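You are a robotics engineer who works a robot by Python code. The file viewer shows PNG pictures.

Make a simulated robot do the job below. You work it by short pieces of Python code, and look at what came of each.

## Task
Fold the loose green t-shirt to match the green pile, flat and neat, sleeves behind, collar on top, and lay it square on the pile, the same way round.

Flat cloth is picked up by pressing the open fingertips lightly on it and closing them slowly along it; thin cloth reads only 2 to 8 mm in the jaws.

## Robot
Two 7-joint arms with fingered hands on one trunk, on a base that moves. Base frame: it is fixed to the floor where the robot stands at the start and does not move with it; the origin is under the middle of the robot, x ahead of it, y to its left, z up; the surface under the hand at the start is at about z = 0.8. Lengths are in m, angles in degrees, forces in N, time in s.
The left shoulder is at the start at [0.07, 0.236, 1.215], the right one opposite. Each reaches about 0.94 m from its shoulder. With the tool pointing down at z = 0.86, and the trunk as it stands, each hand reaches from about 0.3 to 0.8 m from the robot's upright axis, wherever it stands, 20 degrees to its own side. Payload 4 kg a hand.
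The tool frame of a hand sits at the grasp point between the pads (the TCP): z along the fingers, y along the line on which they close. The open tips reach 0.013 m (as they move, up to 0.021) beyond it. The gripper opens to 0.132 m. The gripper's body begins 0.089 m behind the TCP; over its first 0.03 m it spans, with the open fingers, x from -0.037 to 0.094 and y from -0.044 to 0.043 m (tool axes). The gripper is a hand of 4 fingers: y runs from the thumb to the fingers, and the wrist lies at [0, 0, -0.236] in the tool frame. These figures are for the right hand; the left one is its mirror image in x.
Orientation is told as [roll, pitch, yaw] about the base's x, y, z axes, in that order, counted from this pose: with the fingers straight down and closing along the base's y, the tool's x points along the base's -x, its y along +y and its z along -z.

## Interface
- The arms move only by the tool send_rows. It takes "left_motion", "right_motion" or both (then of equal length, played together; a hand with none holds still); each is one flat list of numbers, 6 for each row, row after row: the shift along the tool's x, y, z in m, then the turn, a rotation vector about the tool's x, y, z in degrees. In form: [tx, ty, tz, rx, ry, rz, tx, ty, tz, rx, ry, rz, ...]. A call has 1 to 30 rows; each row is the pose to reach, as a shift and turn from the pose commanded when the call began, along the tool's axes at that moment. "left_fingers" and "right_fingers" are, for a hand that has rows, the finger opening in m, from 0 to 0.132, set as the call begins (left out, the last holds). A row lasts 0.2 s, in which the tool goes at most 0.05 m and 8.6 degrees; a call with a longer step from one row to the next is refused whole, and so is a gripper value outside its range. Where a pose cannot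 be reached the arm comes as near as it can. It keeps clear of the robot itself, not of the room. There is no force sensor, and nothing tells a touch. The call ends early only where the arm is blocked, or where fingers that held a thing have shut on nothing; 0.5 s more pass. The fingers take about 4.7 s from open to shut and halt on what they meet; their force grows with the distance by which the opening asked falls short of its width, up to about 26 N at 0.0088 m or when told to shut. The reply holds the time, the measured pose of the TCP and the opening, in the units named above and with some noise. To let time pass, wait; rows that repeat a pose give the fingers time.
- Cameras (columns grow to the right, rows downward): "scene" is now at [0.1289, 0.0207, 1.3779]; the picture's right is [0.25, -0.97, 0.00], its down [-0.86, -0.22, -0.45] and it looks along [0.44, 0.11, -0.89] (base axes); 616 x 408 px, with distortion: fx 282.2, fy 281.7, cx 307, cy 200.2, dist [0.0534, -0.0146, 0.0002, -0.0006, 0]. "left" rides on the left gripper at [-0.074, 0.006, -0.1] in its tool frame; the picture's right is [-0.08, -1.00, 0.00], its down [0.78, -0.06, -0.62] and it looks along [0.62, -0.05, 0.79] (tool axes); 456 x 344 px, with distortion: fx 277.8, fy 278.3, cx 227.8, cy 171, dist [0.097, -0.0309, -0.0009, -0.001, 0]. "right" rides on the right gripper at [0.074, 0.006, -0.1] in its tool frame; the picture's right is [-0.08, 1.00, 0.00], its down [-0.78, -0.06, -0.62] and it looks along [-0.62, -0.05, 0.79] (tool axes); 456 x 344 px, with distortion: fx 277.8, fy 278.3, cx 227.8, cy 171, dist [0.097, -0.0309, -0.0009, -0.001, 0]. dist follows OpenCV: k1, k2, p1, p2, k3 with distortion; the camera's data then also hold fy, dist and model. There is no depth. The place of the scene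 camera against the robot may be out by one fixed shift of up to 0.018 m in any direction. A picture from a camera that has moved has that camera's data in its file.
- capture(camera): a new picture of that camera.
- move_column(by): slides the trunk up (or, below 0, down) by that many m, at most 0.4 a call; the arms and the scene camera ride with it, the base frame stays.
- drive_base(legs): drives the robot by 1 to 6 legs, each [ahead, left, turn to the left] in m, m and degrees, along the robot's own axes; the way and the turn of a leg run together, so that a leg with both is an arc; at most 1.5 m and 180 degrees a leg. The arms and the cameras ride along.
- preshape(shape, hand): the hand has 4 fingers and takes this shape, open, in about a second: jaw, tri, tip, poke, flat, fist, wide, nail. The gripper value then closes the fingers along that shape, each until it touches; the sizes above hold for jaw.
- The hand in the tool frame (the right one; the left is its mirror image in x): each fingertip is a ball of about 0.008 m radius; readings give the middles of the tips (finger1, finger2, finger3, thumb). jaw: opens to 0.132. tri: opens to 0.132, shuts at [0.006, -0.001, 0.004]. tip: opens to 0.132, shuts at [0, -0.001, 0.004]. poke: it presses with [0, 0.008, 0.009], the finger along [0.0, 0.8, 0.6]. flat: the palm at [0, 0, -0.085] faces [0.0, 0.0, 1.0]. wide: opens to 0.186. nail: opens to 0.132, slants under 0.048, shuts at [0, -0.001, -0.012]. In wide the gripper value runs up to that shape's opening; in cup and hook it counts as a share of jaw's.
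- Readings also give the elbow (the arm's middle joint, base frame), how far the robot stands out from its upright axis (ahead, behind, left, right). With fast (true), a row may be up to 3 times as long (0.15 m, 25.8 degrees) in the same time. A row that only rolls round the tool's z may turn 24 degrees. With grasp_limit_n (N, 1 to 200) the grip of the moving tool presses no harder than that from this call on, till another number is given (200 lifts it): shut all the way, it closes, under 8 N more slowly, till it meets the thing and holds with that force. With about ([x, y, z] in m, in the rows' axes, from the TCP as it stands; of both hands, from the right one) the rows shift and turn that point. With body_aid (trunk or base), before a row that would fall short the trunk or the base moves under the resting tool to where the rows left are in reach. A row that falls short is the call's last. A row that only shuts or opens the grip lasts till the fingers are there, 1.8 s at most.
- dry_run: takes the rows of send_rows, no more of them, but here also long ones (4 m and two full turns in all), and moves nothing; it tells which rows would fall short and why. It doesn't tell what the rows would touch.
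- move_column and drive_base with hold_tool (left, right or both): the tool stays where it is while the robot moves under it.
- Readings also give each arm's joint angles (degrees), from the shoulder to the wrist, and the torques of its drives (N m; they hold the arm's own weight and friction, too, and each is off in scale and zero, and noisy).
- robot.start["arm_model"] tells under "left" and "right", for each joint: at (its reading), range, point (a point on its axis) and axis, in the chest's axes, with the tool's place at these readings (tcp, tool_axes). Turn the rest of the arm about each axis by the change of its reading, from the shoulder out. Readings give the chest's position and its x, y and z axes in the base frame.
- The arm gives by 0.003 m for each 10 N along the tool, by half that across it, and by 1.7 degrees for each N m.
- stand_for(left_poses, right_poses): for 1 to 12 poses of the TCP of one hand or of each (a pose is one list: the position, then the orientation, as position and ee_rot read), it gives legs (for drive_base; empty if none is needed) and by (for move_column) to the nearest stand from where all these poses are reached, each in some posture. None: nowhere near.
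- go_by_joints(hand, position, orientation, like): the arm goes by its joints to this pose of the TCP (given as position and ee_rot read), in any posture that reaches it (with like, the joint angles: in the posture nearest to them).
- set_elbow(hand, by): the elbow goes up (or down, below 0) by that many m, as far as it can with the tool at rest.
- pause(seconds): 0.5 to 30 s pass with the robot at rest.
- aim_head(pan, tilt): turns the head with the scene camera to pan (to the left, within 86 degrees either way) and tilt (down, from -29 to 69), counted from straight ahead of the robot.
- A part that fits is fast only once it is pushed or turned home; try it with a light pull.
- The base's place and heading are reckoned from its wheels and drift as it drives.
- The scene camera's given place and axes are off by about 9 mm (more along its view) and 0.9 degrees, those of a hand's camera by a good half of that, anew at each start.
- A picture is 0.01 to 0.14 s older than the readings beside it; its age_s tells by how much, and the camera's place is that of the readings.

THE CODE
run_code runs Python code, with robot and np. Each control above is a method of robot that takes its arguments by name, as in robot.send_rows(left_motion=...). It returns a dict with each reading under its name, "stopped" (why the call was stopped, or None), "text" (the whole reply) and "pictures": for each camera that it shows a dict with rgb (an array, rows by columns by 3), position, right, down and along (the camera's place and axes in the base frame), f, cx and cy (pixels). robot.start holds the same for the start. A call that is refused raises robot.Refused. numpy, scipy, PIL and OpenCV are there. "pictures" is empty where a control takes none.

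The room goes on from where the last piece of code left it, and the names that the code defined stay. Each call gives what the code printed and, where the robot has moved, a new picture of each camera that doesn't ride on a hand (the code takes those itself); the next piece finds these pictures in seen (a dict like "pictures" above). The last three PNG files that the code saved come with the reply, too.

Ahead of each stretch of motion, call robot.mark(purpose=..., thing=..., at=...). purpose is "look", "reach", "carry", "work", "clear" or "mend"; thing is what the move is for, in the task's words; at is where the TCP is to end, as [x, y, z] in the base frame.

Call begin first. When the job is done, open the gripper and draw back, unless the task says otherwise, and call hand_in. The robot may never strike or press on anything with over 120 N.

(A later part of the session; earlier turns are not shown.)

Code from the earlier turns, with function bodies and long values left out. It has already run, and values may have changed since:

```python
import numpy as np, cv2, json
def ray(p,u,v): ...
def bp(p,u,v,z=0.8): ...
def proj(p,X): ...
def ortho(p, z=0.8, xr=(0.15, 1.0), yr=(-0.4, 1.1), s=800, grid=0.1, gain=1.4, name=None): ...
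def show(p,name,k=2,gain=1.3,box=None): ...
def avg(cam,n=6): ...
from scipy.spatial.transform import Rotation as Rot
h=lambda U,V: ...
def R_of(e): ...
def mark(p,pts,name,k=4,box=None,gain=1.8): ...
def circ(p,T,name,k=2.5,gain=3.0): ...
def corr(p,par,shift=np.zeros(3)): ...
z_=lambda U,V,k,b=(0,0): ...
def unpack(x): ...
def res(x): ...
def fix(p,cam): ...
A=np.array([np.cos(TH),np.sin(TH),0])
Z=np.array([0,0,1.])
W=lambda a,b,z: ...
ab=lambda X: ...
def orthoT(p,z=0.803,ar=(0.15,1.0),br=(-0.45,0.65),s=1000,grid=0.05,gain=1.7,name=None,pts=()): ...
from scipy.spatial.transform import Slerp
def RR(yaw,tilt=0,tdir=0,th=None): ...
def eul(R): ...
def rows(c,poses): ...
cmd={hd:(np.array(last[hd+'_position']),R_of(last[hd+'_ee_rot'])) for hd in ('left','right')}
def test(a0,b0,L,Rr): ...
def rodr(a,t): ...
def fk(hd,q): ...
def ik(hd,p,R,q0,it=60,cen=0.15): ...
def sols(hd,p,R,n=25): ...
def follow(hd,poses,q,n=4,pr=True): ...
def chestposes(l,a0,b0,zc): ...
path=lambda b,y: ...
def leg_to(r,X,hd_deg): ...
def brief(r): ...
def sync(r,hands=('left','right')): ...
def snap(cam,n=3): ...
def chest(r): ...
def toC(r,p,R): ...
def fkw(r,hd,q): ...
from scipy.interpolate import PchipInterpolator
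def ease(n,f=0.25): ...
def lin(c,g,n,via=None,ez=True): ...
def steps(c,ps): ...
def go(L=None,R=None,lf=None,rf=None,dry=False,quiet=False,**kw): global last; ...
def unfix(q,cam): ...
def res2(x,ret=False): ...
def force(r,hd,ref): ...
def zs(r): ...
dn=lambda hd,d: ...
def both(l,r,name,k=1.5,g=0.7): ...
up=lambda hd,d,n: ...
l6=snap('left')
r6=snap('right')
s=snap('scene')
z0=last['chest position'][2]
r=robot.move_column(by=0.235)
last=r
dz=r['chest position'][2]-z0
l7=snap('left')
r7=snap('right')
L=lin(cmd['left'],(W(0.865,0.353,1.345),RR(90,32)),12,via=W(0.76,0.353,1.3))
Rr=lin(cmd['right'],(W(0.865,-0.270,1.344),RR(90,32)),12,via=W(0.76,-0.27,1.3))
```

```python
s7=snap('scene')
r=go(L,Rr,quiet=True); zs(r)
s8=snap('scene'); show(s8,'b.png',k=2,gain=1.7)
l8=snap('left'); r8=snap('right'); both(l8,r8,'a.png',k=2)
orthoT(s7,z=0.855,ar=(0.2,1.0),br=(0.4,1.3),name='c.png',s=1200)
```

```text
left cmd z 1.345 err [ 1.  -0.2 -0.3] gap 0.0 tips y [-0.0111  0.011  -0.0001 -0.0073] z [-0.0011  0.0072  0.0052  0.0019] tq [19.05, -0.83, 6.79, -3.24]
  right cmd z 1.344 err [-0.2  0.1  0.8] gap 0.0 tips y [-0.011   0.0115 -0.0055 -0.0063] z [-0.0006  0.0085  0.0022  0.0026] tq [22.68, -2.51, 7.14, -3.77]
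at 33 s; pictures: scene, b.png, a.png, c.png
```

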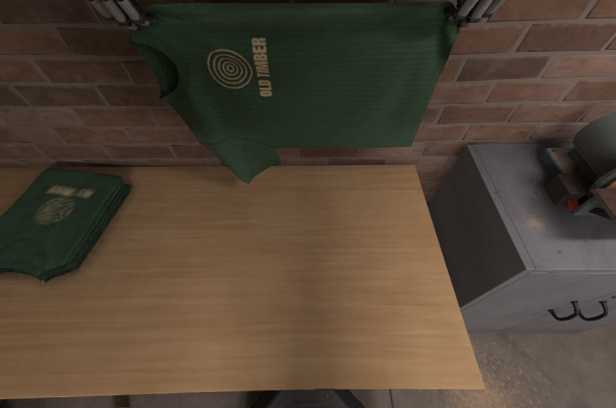

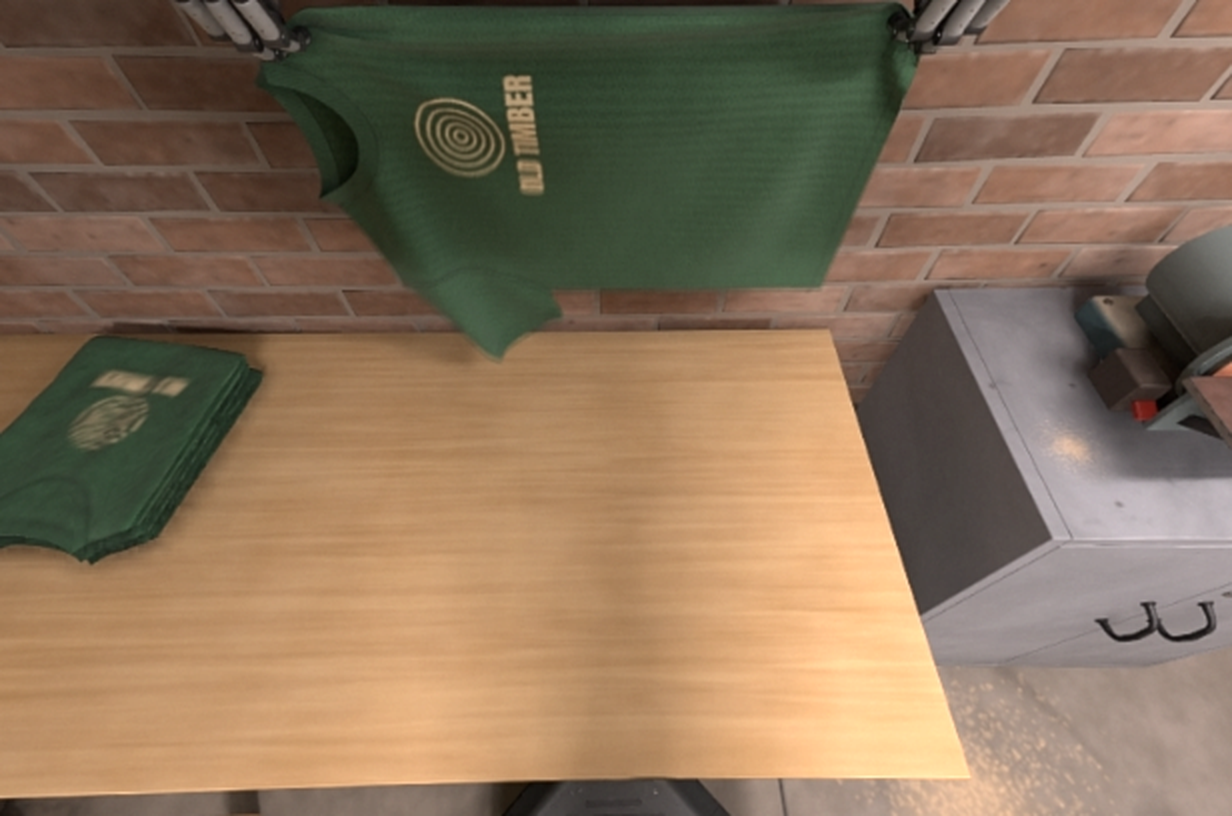

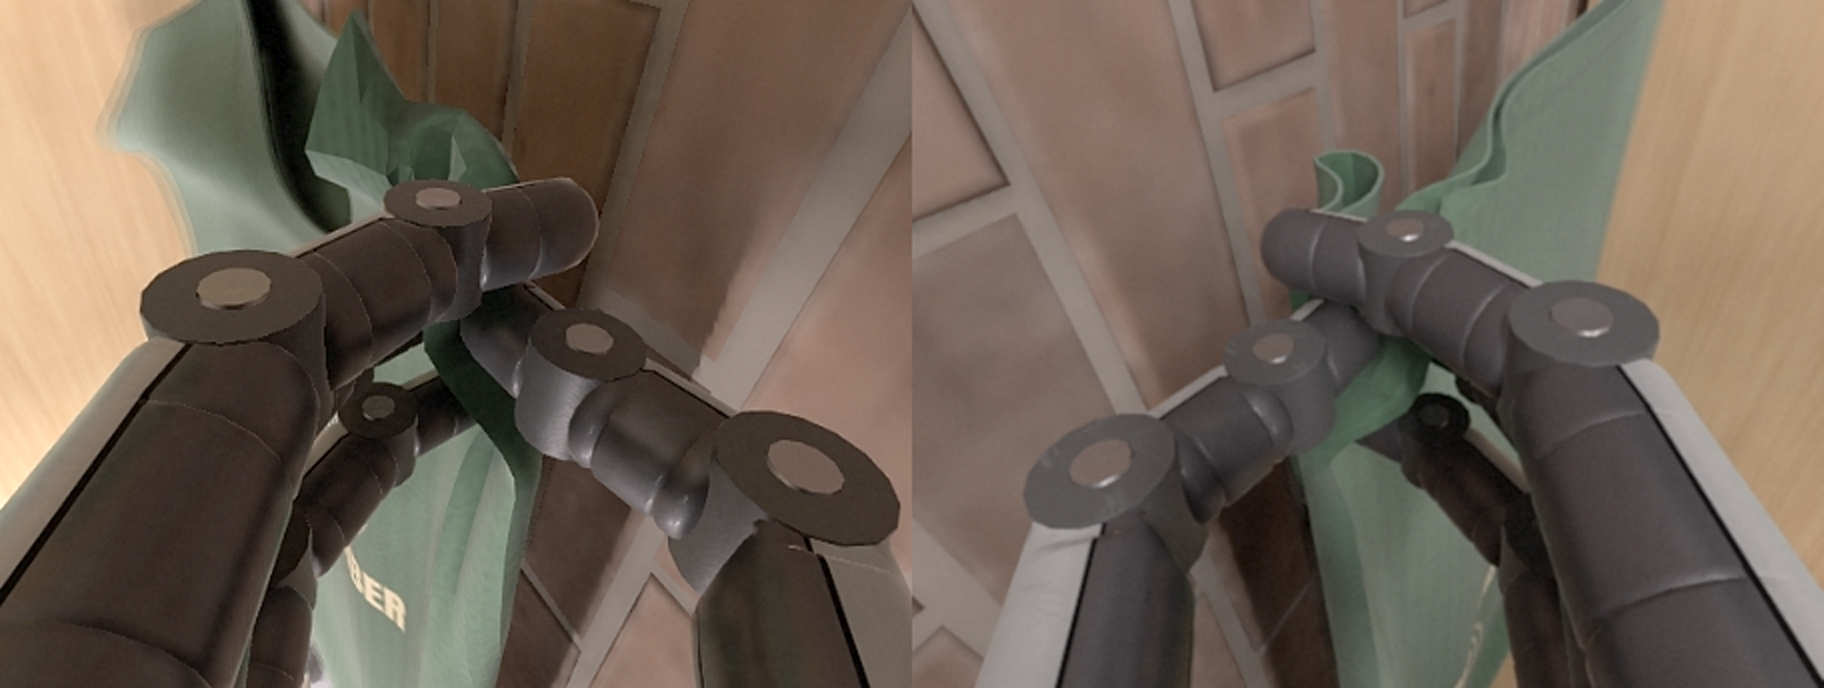

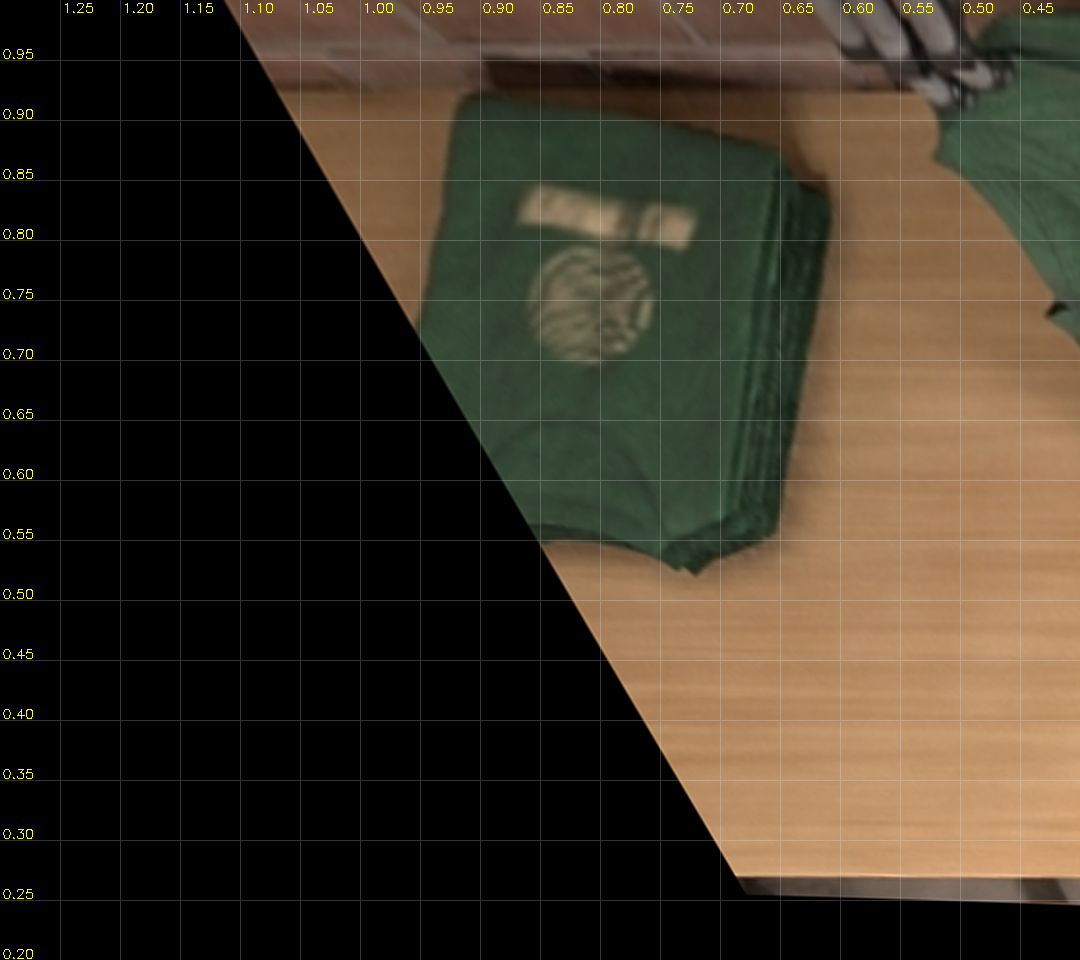

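```python
s8=snap('scene'); l8=snap('left'); r8=snap('right'); both(l8,r8,'a.png',k=2); show(s8,'b.png',k=2,gain=1.7)
def tri(obs):
    Am=np.zeros((3,3)); bm=np.zeros(3); rs=[]
    for p,uv in obs:
        o,d=ray(p,*uv); M=np.eye(3)-np.outer(d,d); Am+=M; bm+=M@o; rs.append((o,M))
    X=np.linalg.solve(Am,bm); return ab(X).round(3),[round(float(np.linalg.norm(M@(X-o))),4) for o,M in rs]
for n,q in dict(tip=(499,360),pit=(553,290),hem=(823,287)).items():
    o,d=ray(s8,*h(*q)); 
    print(n,[ab(o+d*(a-o@A)/(d@A)).round(3).tolist() for a in (0.82,0.84,0.865,0.89)])
```

```text
tip [[0.82, 0.214, 0.902], [0.84, 0.22, 0.877], [0.865, 0.228, 0.847], [0.89, 0.235, 0.816]]
pit [[0.82, 0.113, 1.053], [0.84, 0.116, 1.034], [0.865, 0.119, 1.01], [0.89, 0.123, 0.985]]
hem [[0.82, -0.258, 1.051], [0.84, -0.269, 1.031], [0.865, -0.281, 1.007], [0.89, -0.294, 0.983]]
at 33 s; pictures: a.png, b.png
```

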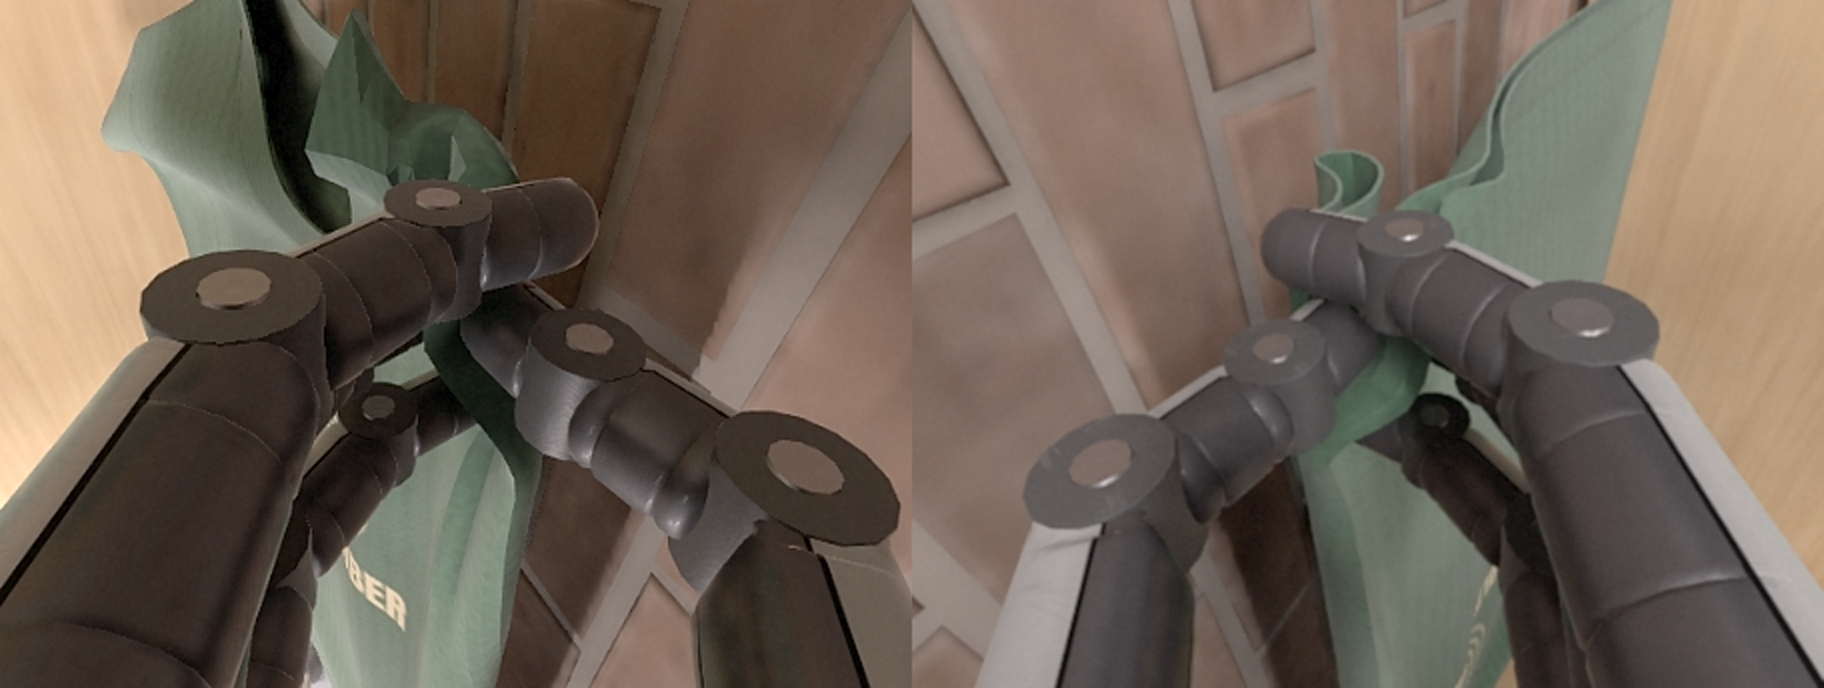

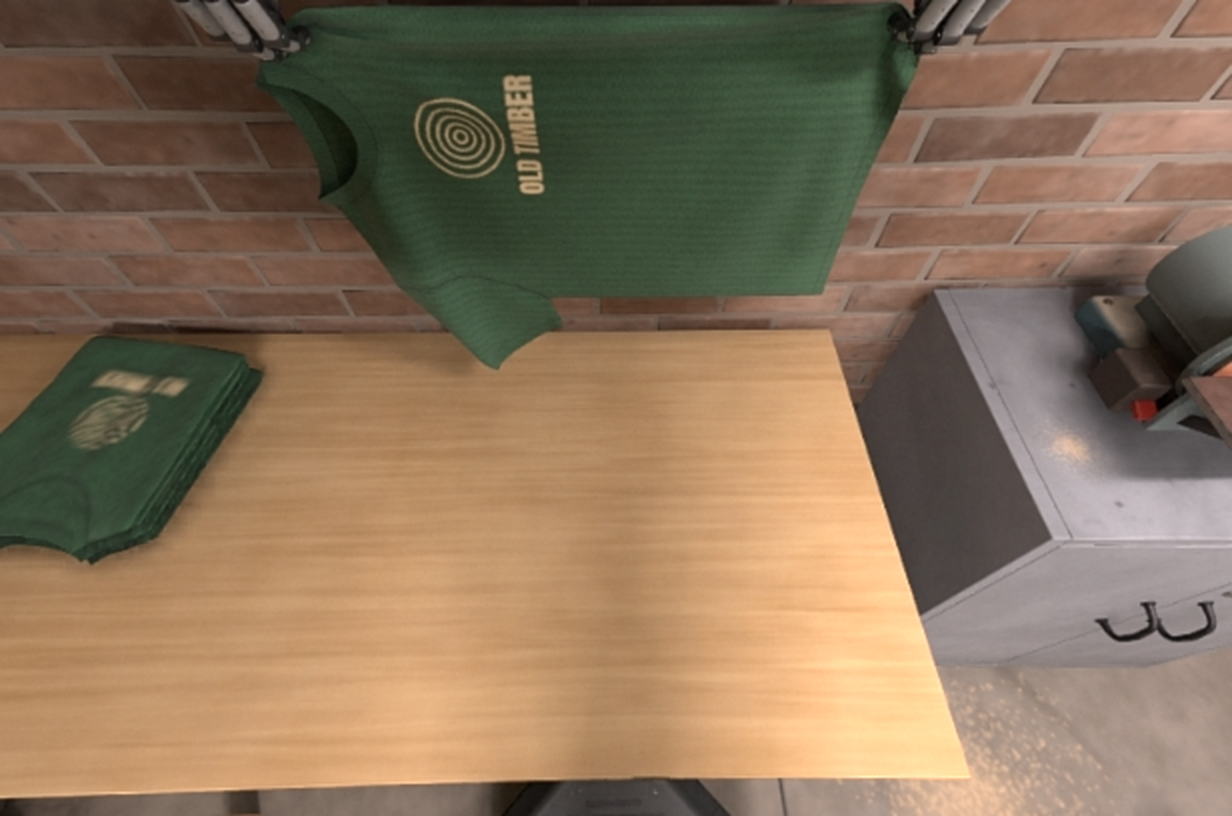

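```python
def curve(c,wps,n,ez=True):
    """wps: list of (p,R); smooth path by arc length"""
    P=np.array([c[0]]+[w[0] for w in wps]); Rs=Rot.from_matrix([c[1]]+[w[1] for w in wps])
    d=np.r_[0,np.cumsum(np.maximum(np.linalg.norm(np.diff(P,axis=0),axis=1),1e-4))]
    f=PchipInterpolator(d,P); sl=Slerp(d,Rs)
    s=(ease(n) if ez else np.arange(1,n+1)/n)*d[-1]; s=np.minimum(s,d[-1])
    return [(f(u),sl(u).as_matrix()) for u in s]
def pair(wps,n,bl=0.353,br=-0.270):
    return curve(cmd['left'],[(W(a,bl,z),RR(90,t)) for a,z,t in wps],n),curve(cmd['right'],[(W(a,br,z-0.001),RR(90,t)) for a,z,t in wps],n)
L,Rr=pair([(0.85,1.295,32),(0.78,1.24,32),(0.62,1.095,32),(0.335,0.826,32)],28); d=go(L,Rr,dry=True)
assert 'would fall short' not in d['text']
robot.mark(purpose='work',thing='loose green t-shirt (lay it face down, first side folded)',at=W(0.335,0.353,0.826).tolist())
L,Rr=pair([(0.85,1.295,32),(0.78,1.24,32),(0.62,1.095,32)],17)
r=go(L,Rr,quiet=True); zs(r)
s9=snap('scene'); l9=snap('left'); r9=snap('right'); both(l9,r9,'a.png',k=2); show(s9,'b.png',k=2,gain=1.7)
```

```text
[(np.float64(0.033246315450504514), np.float64(2.138813902290492e-14)), (np.float64(0.03324631545050451), np.float64(2.138813902290492e-14))]
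every row is in reach

  left cmd z 1.095 err [-0.7 -0.8  0. ] gap 0.0 tips y [-0.0111  0.011  -0.0001 -0.0073] z [-0.0011  0.0072  0.0052  0.0019] tq [11.67, -0.99, 7.61, -0.06]
  right cmd z 1.094 err [-1.  -0.5  0.8] gap 0.0 tips y [-0.011   0.0115 -0.0055 -0.0063] z [-0.0006  0.0085  0.0022  0.0026] tq [13.66, -2.55, 7.84, -0.38]
at 38 s; pictures: scene, a.png, b.png
```

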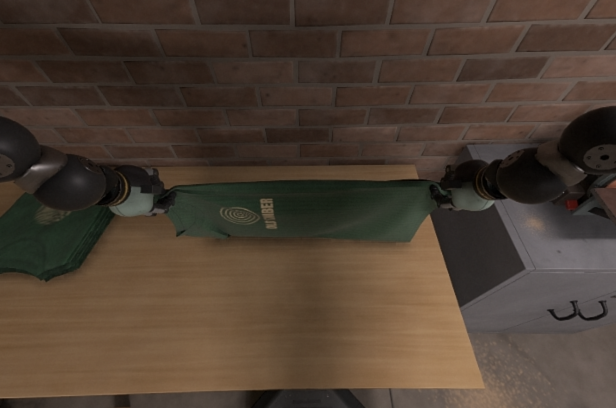

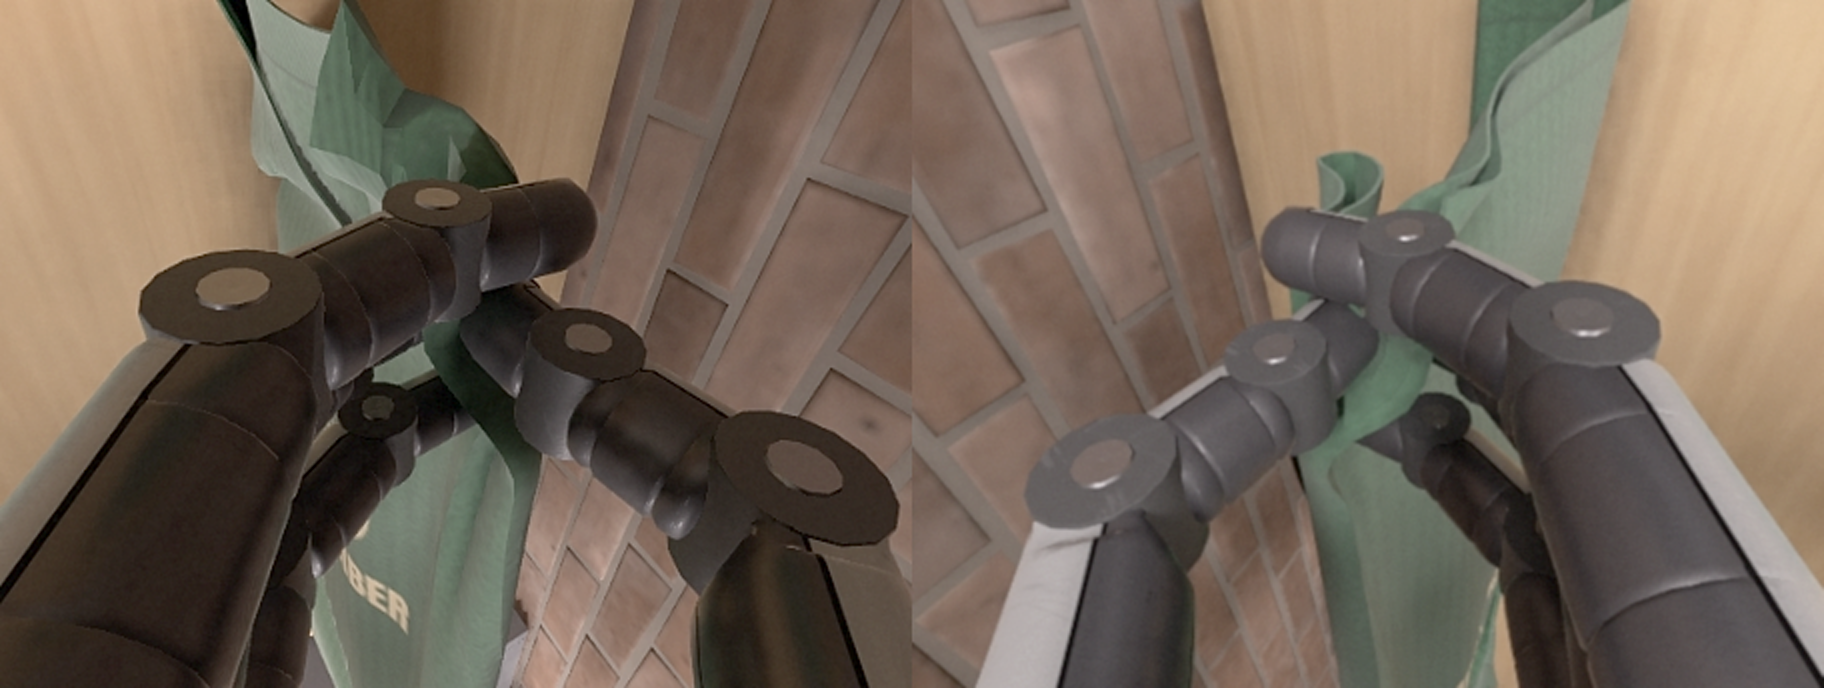

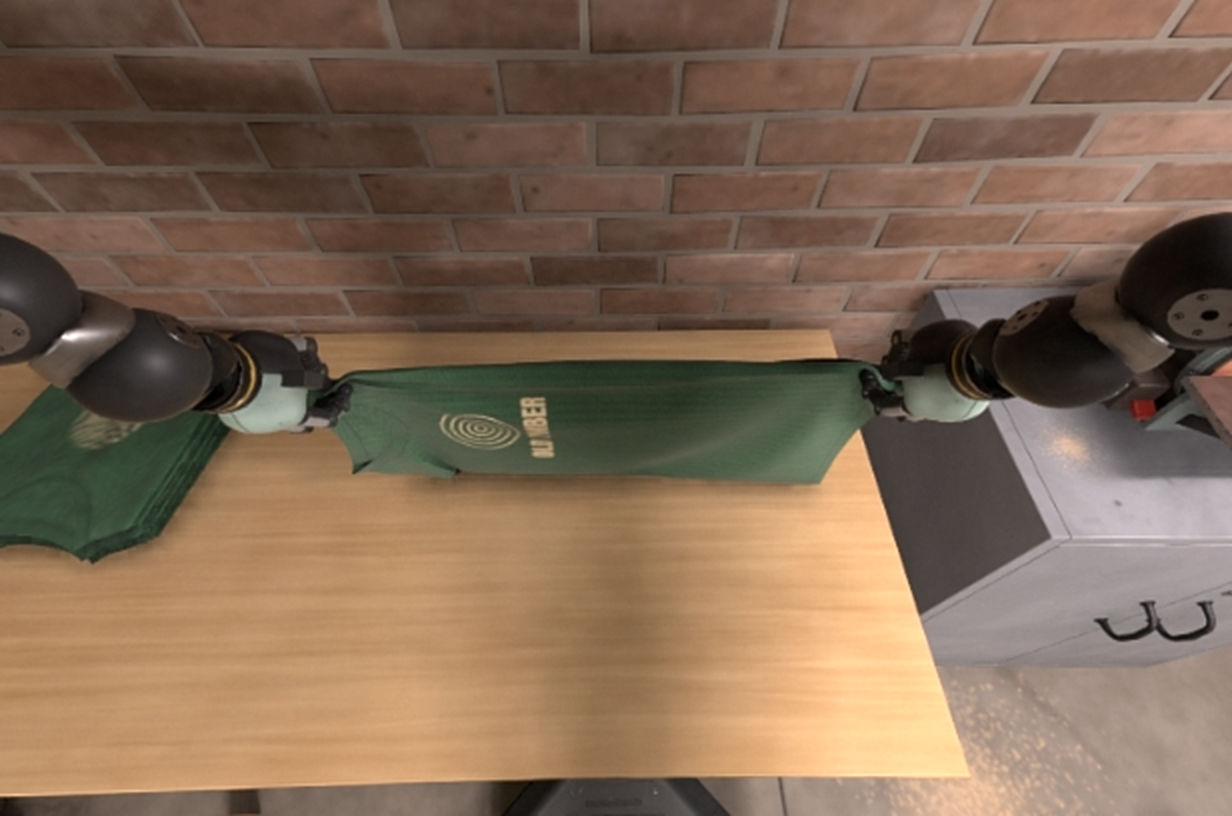

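```python
L,Rr=pair([(0.47,0.955,32),(0.36,0.85,32)],13)
r=go(L,Rr,quiet=True); zs(r)
s9=snap('scene'); l9=snap('left'); r9=snap('right'); both(l9,r9,'a.png',k=2); show(s9,'b.png',k=2,gain=1.7); orthoT(s9,name='c.png')
```

```text
left cmd z 0.85 err [-0.7 -0.6  0.7] gap 0.0 tips y [-0.0111  0.011  -0.0001 -0.0073] z [-0.0011  0.0072  0.0052  0.0019] tq [4.04, 8.33, 1.08, 3.8]
  right cmd z 0.849 err [-1.1 -0.3  1. ] gap 0.0 tips y [-0.011   0.0115 -0.0055 -0.0063] z [-0.0006  0.0085  0.0022  0.0026] tq [4.08, 9.44, 1.12, 4.62]
at 41 s; pictures: scene, a.png, b.png, c.png
```

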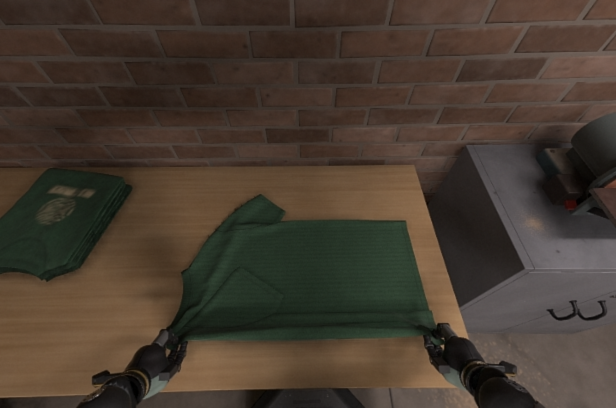

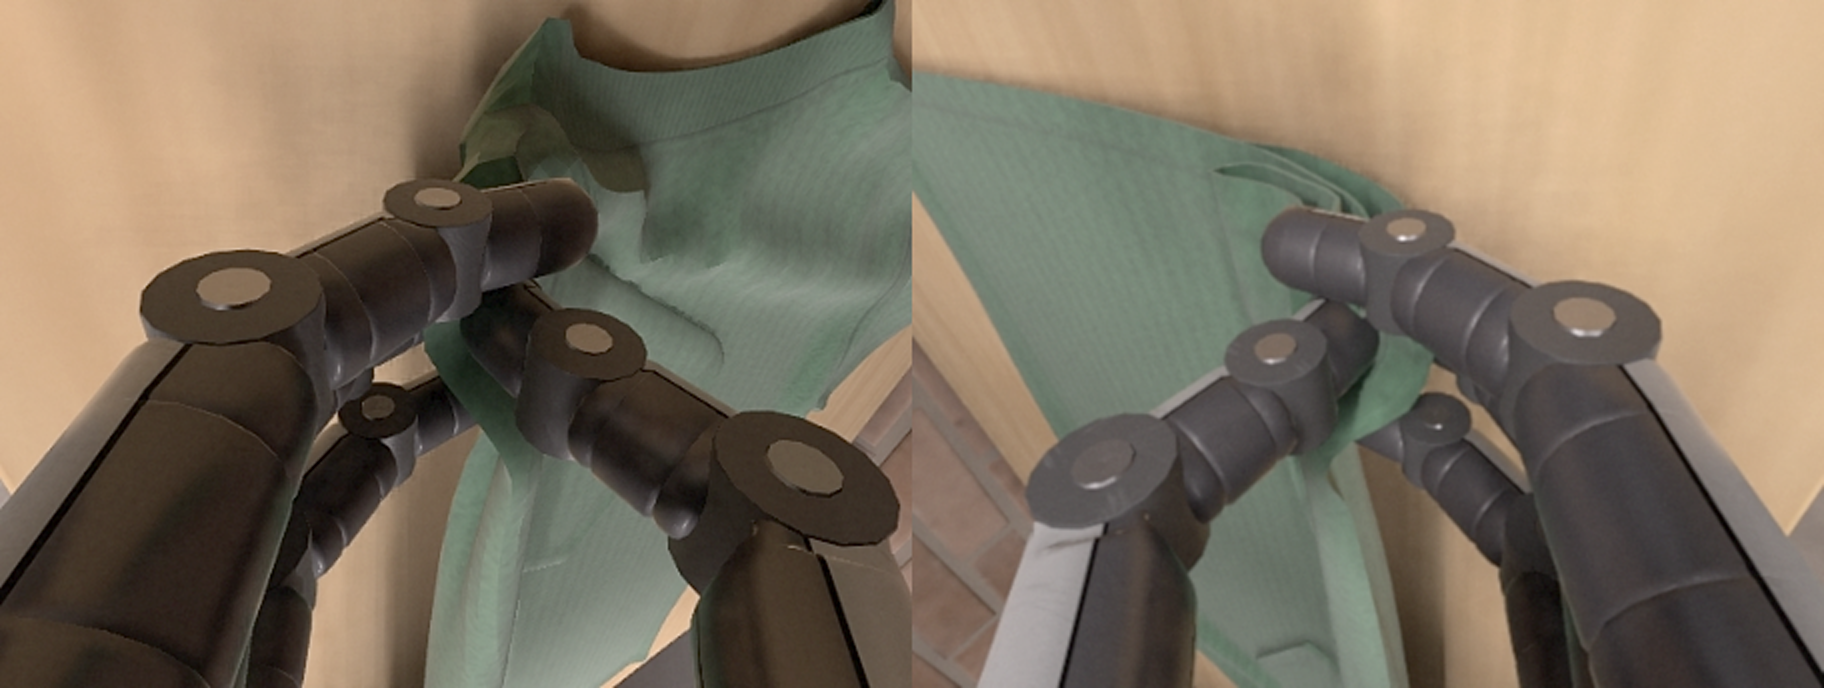

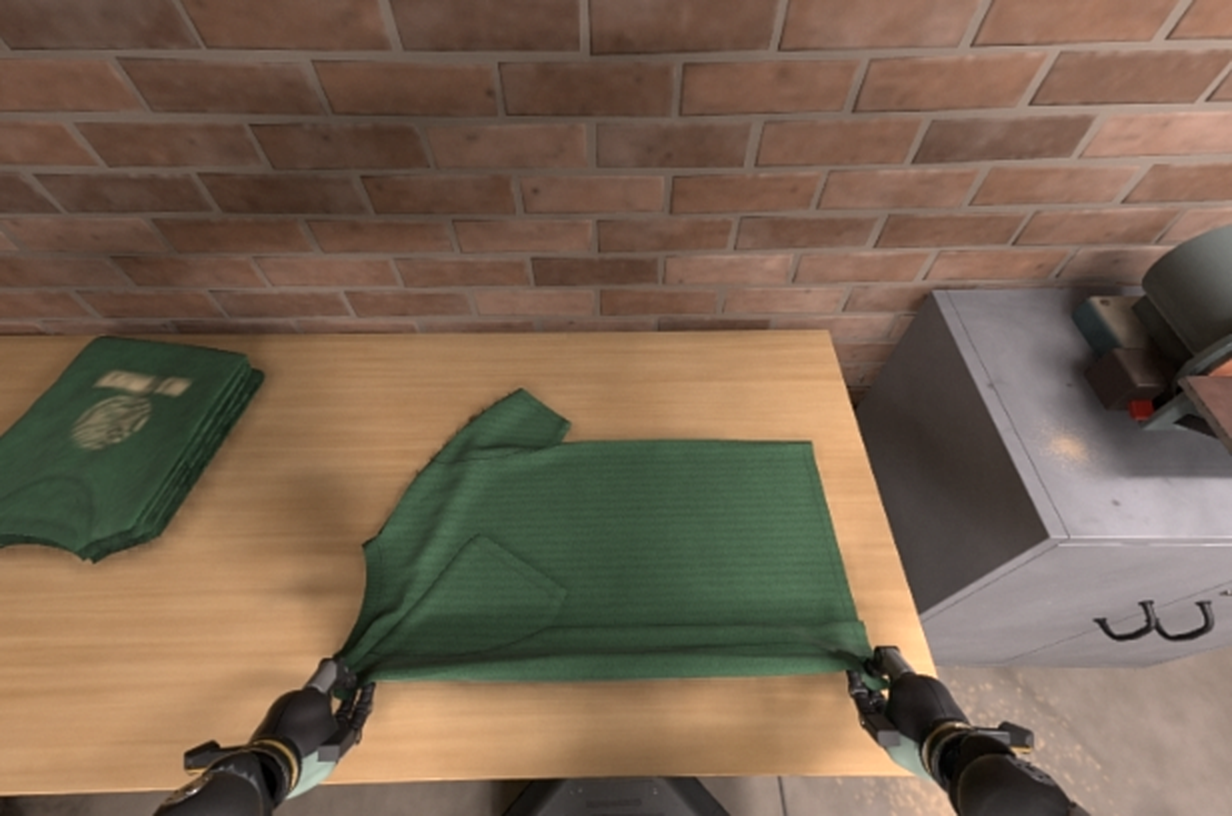

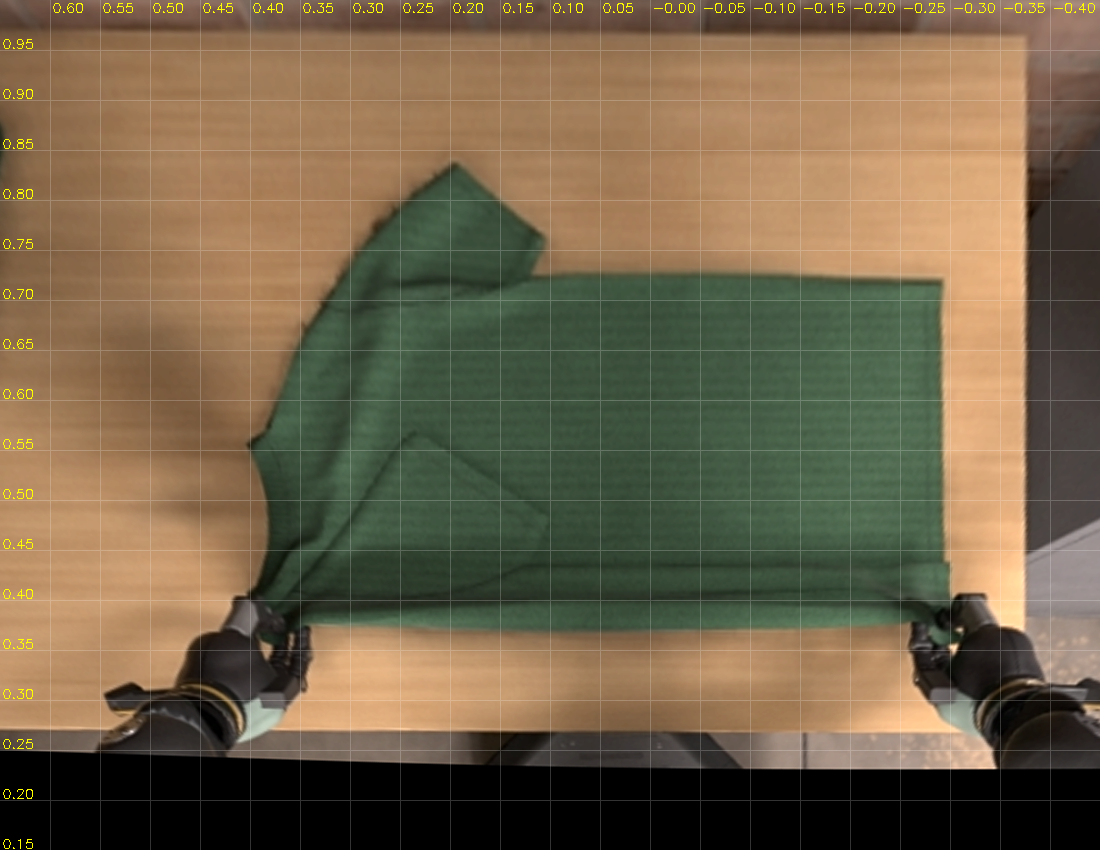

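```python
L,Rr=pair([(0.343,0.827,34)],4); r=go(L,Rr,quiet=True); zs(r)
robot.mark(purpose='clear',thing='loose green t-shirt',at=W(0.31,0.353,0.89).tolist())
def seq(wl,bl=0.353,br=-0.270): return [(W(a,bl,z),RR(90,t)) for a,z,t in wl],[(W(a,br,z-0.001),RR(90,t)) for a,z,t in wl]
wl=[(0.343-0.001*i,0.827+0.0012*i,34) for i in range(1,9)]+[(0.331,0.841,33),(0.325,0.849,32),(0.319,0.860,30),(0.315,0.875,28),(0.315,0.89,26)]
L,Rr=seq(wl); d=go(L,Rr,dry=True)
assert 'would fall short' not in d['text']
r=go(L,Rr,0.055,0.055,quiet=True); zs(r)
s10=snap('scene'); l9=snap('left'); r9=snap('right'); both(l9,r9,'a.png',k=2); orthoT(s10,name='c.png',ar=(0.22,0.9),br=(-0.4,0.5),s=1500)
```

```text
left cmd z 0.827 err [-0.4 -1.   1. ] gap 0.0 tips y [-0.0111  0.011  -0.0001 -0.0073] z [-0.0011  0.0072  0.0052  0.0019] tq [2.5, 9.3, 0.13, 4.27]
  right cmd z 0.826 err [-0.9 -0.3  0.9] gap 0.0 tips y [-0.011   0.0115 -0.0055 -0.0063] z [-0.0006  0.0085  0.0022  0.0026] tq [2.98, 9.88, 0.43, 5.29]
[(np.float64(0.015524174696260029), np.float64(2.0000000000000084)), (np.float64(0.015524174696260029), np.float64(2.0000000000000084))]
every row is in reach

  left cmd z 0.89 err [0.4 0.3 0.1] gap 0.0554 tips y [ 0.0351  0.0364  0.0354 -0.0365] z [0.0059 0.0054 0.0051 0.0035] tq [2.14, 8.08, 0.67, 5.24]
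  right cmd z 0.889 err [-0.1 -1.4  0.2] gap 0.055 tips y [ 0.0352  0.0355  0.0353 -0.0368] z [0.0048 0.0053 0.0054 0.0039] tq [3.1, 9.22, 0.69, 6.21]
at 46 s; pictures: scene, a.png, c.png
```

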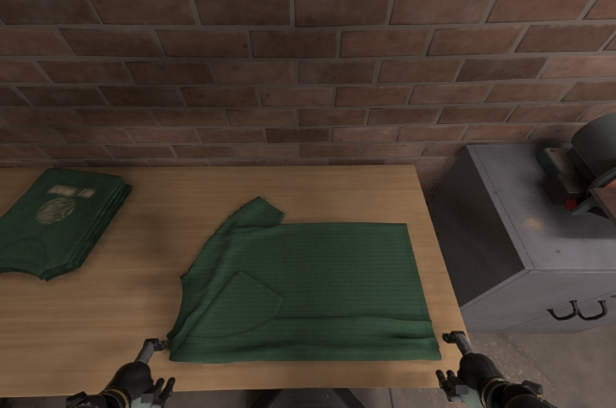

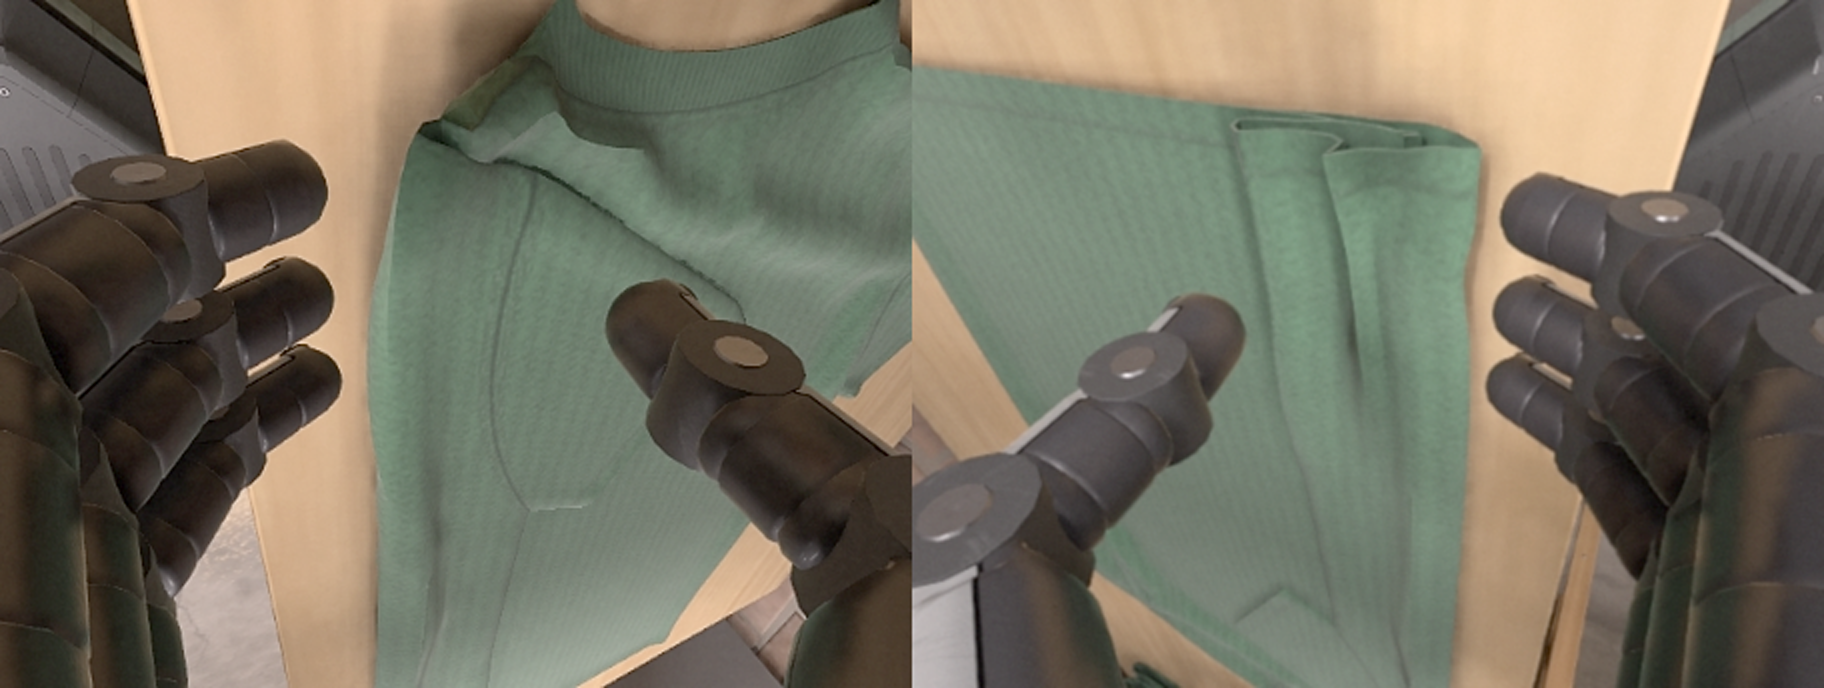

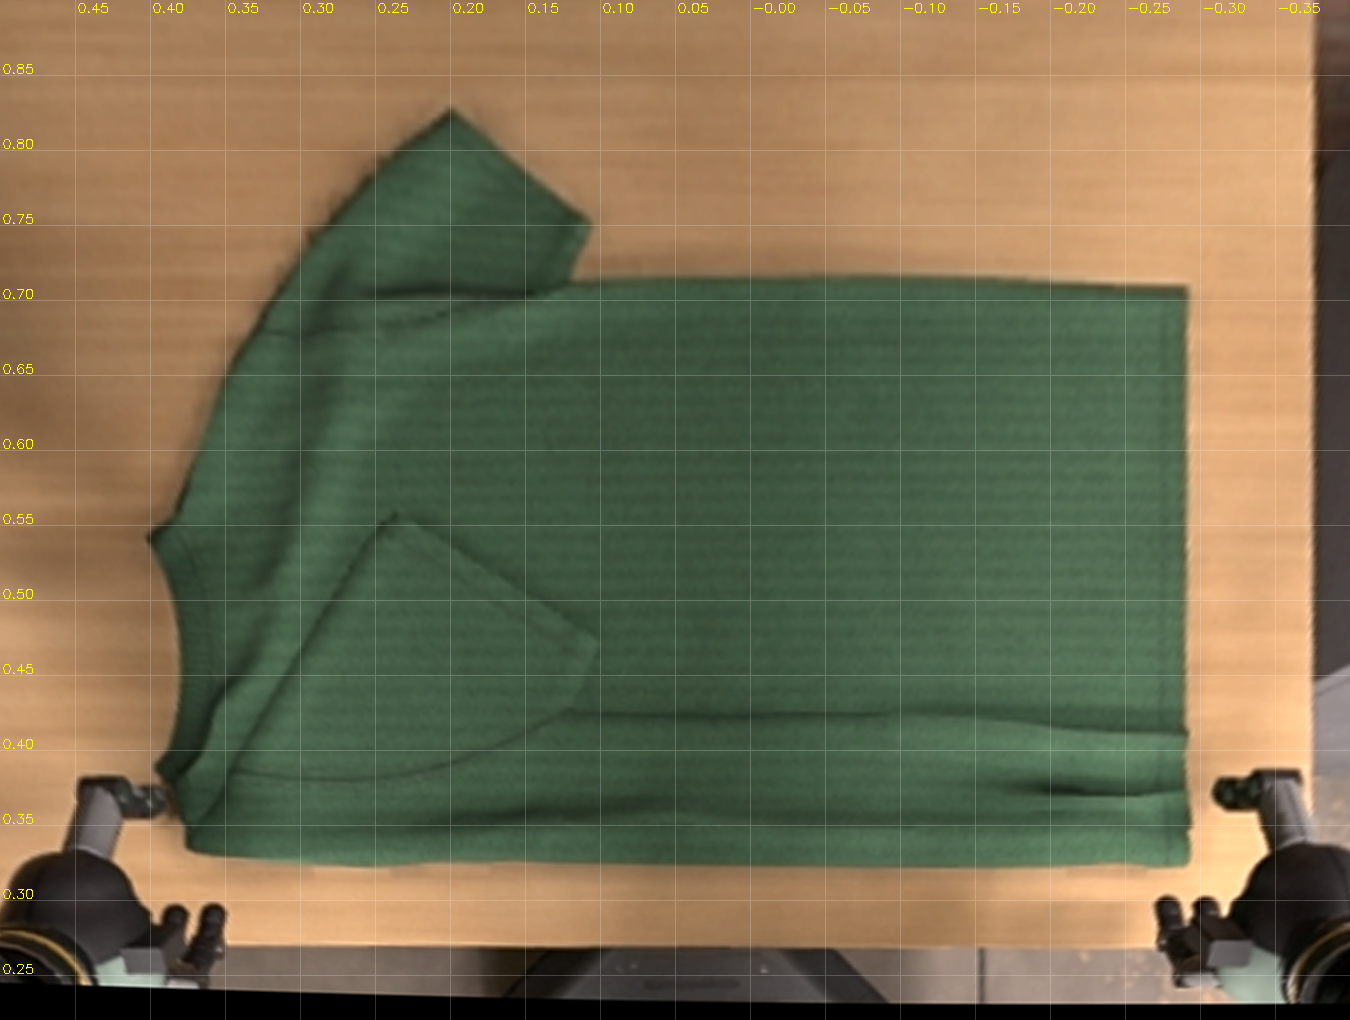

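```python
pl_=[(0.44,0.35,0.89,90,26),(0.795,0.205,0.87,90,0),(0.795,0.205,0.812,90,0),(0.74,0.235,0.93,90,10),(0.6,0.238,0.98,90,22),(0.47,0.238,0.92,90,35),(0.41,0.238,0.83,90,40),(0.38,0.238,0.89,90,30)]
pr_=[(0.44,-0.27,0.89,90,26),(0.683,-0.267,0.87,90,0),(0.683,-0.267,0.812,90,0),(0.65,-0.267,0.86,90,10),(0.6,-0.267,0.875,90,22),(0.54,-0.267,0.83,90,40)]
for a0,zc in ((0.20,1.45),(0.22,1.45),(0.16,1.37)):
    print(a0,zc); follow('left',chestposes(pl_,a0,0.047,zc),last['left_joint angles']); print(); follow('right',chestposes(pr_,a0,0.047,zc),last['right_joint angles'])
print(last['stands out'],last['left_joint angles'])
```

```text
0.2 1.45
    [  13.   75. -100.  128.   35.  -49. -115.] 0.0 [ 0.09  0.56 -0.12]
    [ 60.  14. -80.  44. -69. -21. -67.] 0.0 [ 0.37  0.29 -0.17]
    [ 57.   5. -82.  23. -61. -16. -79.] 0.0 [ 0.36  0.23 -0.19]
    [ 63.  36. -88.  88. -67. -28. -44.] 0.0 [ 0.33  0.41 -0.13]
    [ 64.  49. -99. 128. -68. -52. -19.] 0.0 [ 0.29  0.48 -0.11]
    [  60.   30. -136.  130.  -66.  -92.   14.] 0.0 [ 0.33  0.39 -0.17]
    [  45.   17. -145.  108.  -69. -102.   31.] 0.0 [ 0.29  0.32 -0.26]
    [  46.   31. -134.  127.  -69.  -99.   16.] 0.0 [ 0.27  0.39 -0.23]

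    [  13.   77. -100.  128.   33.  -47. -113.] 0.0 [ 0.09 -0.57 -0.11]
    [ 53.  47. -82.  82. -66. -21. -62.] 0.0 [ 0.28 -0.47 -0.15]
    [ 50.  42. -85.  71. -58. -20. -68.] 0.0 [ 0.28 -0.45 -0.18]
    [ 43.  56. -80.  96. -52. -32. -64.] 0.0 [ 0.22 -0.51 -0.16]
    [ 28.  67. -77. 113. -25. -44. -77.] 0.0 [ 0.15 -0.54 -0.14]
    [   5.   62.  -85.  107.   39.  -36. -118.] 0.0 [ 0.09 -0.53 -0.19]
0.22 1.45
    [   9.   74. -101.  128.   42.  -47. -120.] 0.0 [ 0.08  0.56 -0.12]
    [ 59.  18. -81.  53. -70. -22. -62.] 0.0 [ 0.36  0.31 -0.17]
    [ 56.  12. -84.  38. -62. -18. -71.] 0.0 [ 0.35  0.27 -0.19]
    [ 63.  38. -90.  93. -67. -29. -41.] 0.0 [ 0.33  0.42 -0.13]
    [  64.   49. -102.  131.  -69.  -54.  -16.] 0.0 [ 0.29  0.48 -0.11]
    [  55.   33. -133.  130.  -67.  -96.   12.] 0.0 [ 0.3   0.41 -0.19]
    [  41.   19. -144.  108.  -68. -105.   29.] 0.0 [ 0.27  0.33 -0.27]
    [  42.   32. -133.  127.  -69. -103.   14.] 0.0 [ 0.25  0.4  -0.24]

    [  10.   76. -101.  128.   40.  -46. -118.] 0.0 [ 0.08 -0.57 -0.11]
    [ 51.  49. -81.  86. -66. -23. -60.] 0.0 [ 0.26 -0.48 -0.15]
    [ 48.  45. -84.  76. -58. -22. -66.] 0.0 [ 0.27 -0.46 -0.18]
    [ 41.  58. -79. 100. -51. -34. -63.] 0.0 [ 0.21 -0.51 -0.15]
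    [ 25.  69. -77. 115. -22. -45. -79.] 0.0 [ 0.14 -0.55 -0.14]
    [   3.   63.  -86.  108.   42.  -35. -120.] 0.0 [ 0.08 -0.53 -0.19]
0.16 1.37
    [  26.   85.  -97.  140.   12.  -55. -100.] 0.0 [ 0.09  0.58 -0.05]
    [ 74.  13. -97.  44. -72.  -4. -58.] 0.0 [ 0.4   0.28 -0.1 ]
    [ 69.   6. -99.  29. -66.  -1. -65.] 0.0 [ 0.39  0.24 -0.13]
    [  81.   34. -101.   89.  -68.  -15.  -37.] 0.0 [ 0.37  0.41 -0.05]
    [  89.   46. -111.  132.  -71.  -36.   -8.] 0.0 [ 0.33  0.46 -0.01]
    [  88.  -22. -146.  143.  -83.  -59.  109.] 0.271 [ 0.38  0.09 -0.04]
    [  65.  -22. -146.  127.  -83.  -49.  123.] 0.454 [ 0.34  0.09 -0.16]
    [  72.  -22. -146.  143.  -83.  -47.  129.] 0.371 [ 0.36  0.09 -0.12]

    [ 26.  87. -97. 140.  11. -52. -98.] 0.0 [ 0.08 -0.58 -0.04]
    [ 70.  47. -94.  84. -70. -11. -54.] 0.0 [ 0.31 -0.47 -0.09]
    [ 65.  43. -96.  76. -63. -12. -59.] 0.0 [ 0.31 -0.45 -0.12]
    [ 62.  57. -90. 101. -61. -25. -53.] 0.0 [ 0.26 -0.51 -0.1 ]
    [ 47.  69. -82. 119. -46. -41. -59.] 0.0 [ 0.18 -0.55 -0.1 ]
    [  15.   71.  -86.  120.   31.  -44. -114.] 0.0 [ 0.11 -0.56 -0.14]
[0.29, 0.29, 0.64, 0.64] [29.6, 74.0, -121.2, 128.2, 41.9, -48.0, -114.4]
at 46 s; pictures: none, as the robot has not moved
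```

```python
def emu(l,da,db=0,dz=0): return [(W(a-da,b-db,z-dz),RR(y,t)) for a,b,z,y,t in l]
for tl in (40,30):
  pl_=[(0.7,0.24,0.9,90,5),(0.795,0.205,0.87,90,0),(0.795,0.205,0.812,90,0),(0.74,0.235,0.93,90,10),(0.6,0.238,0.98,90,20),(0.47,0.238,0.92,90,tl-5),(0.41,0.238,0.83,90,tl),(0.39,0.238,0.89,90,tl-5)]
  pr_=[(0.6,-0.27,0.89,90,5),(0.683,-0.267,0.87,90,0),(0.683,-0.267,0.812,90,0),(0.65,-0.267,0.86,90,10),(0.6,-0.267,0.875,90,22),(0.56,-0.267,0.86,90,35),(0.54,-0.267,0.83,90,40),(0.52,-0.267,0.89,90,35)]
  for da,db in ((0.125,0),(0.14,0),(0.125,-0.02)):
    d=robot.dry_run(left_motion=rows(cmd['left'],emu(pl_,da,db)),right_motion=rows(cmd['right'],emu(pr_,da,db))); print(tl,da,db,d['text'].split('left fingertips')[0][:500])
```

```text
40 0.125 0 left hand would fall short: row 6 (row 6: joint 3 at its end (1 is at the shoulder); short by 0.056 m and 6.0 degrees; another posture of the arm reaches the last pose; with body_aid the robot looks for a place from which the rows are in reach)

40 0.14 0 every row is in reach

40 0.125 -0.02 every row is in reach

30 0.125 0 left hand would fall short: row 6 (row 6: joint 3 at its end (1 is at the shoulder); short by 0.011 m and 0.0 degrees; another posture of the arm reaches the last pose; with body_aid the robot looks for a place from which the rows are in reach)

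30 0.14 0 every row is in reach

30 0.125 -0.02 every row is in reach
at 46 s; pictures: scene
```

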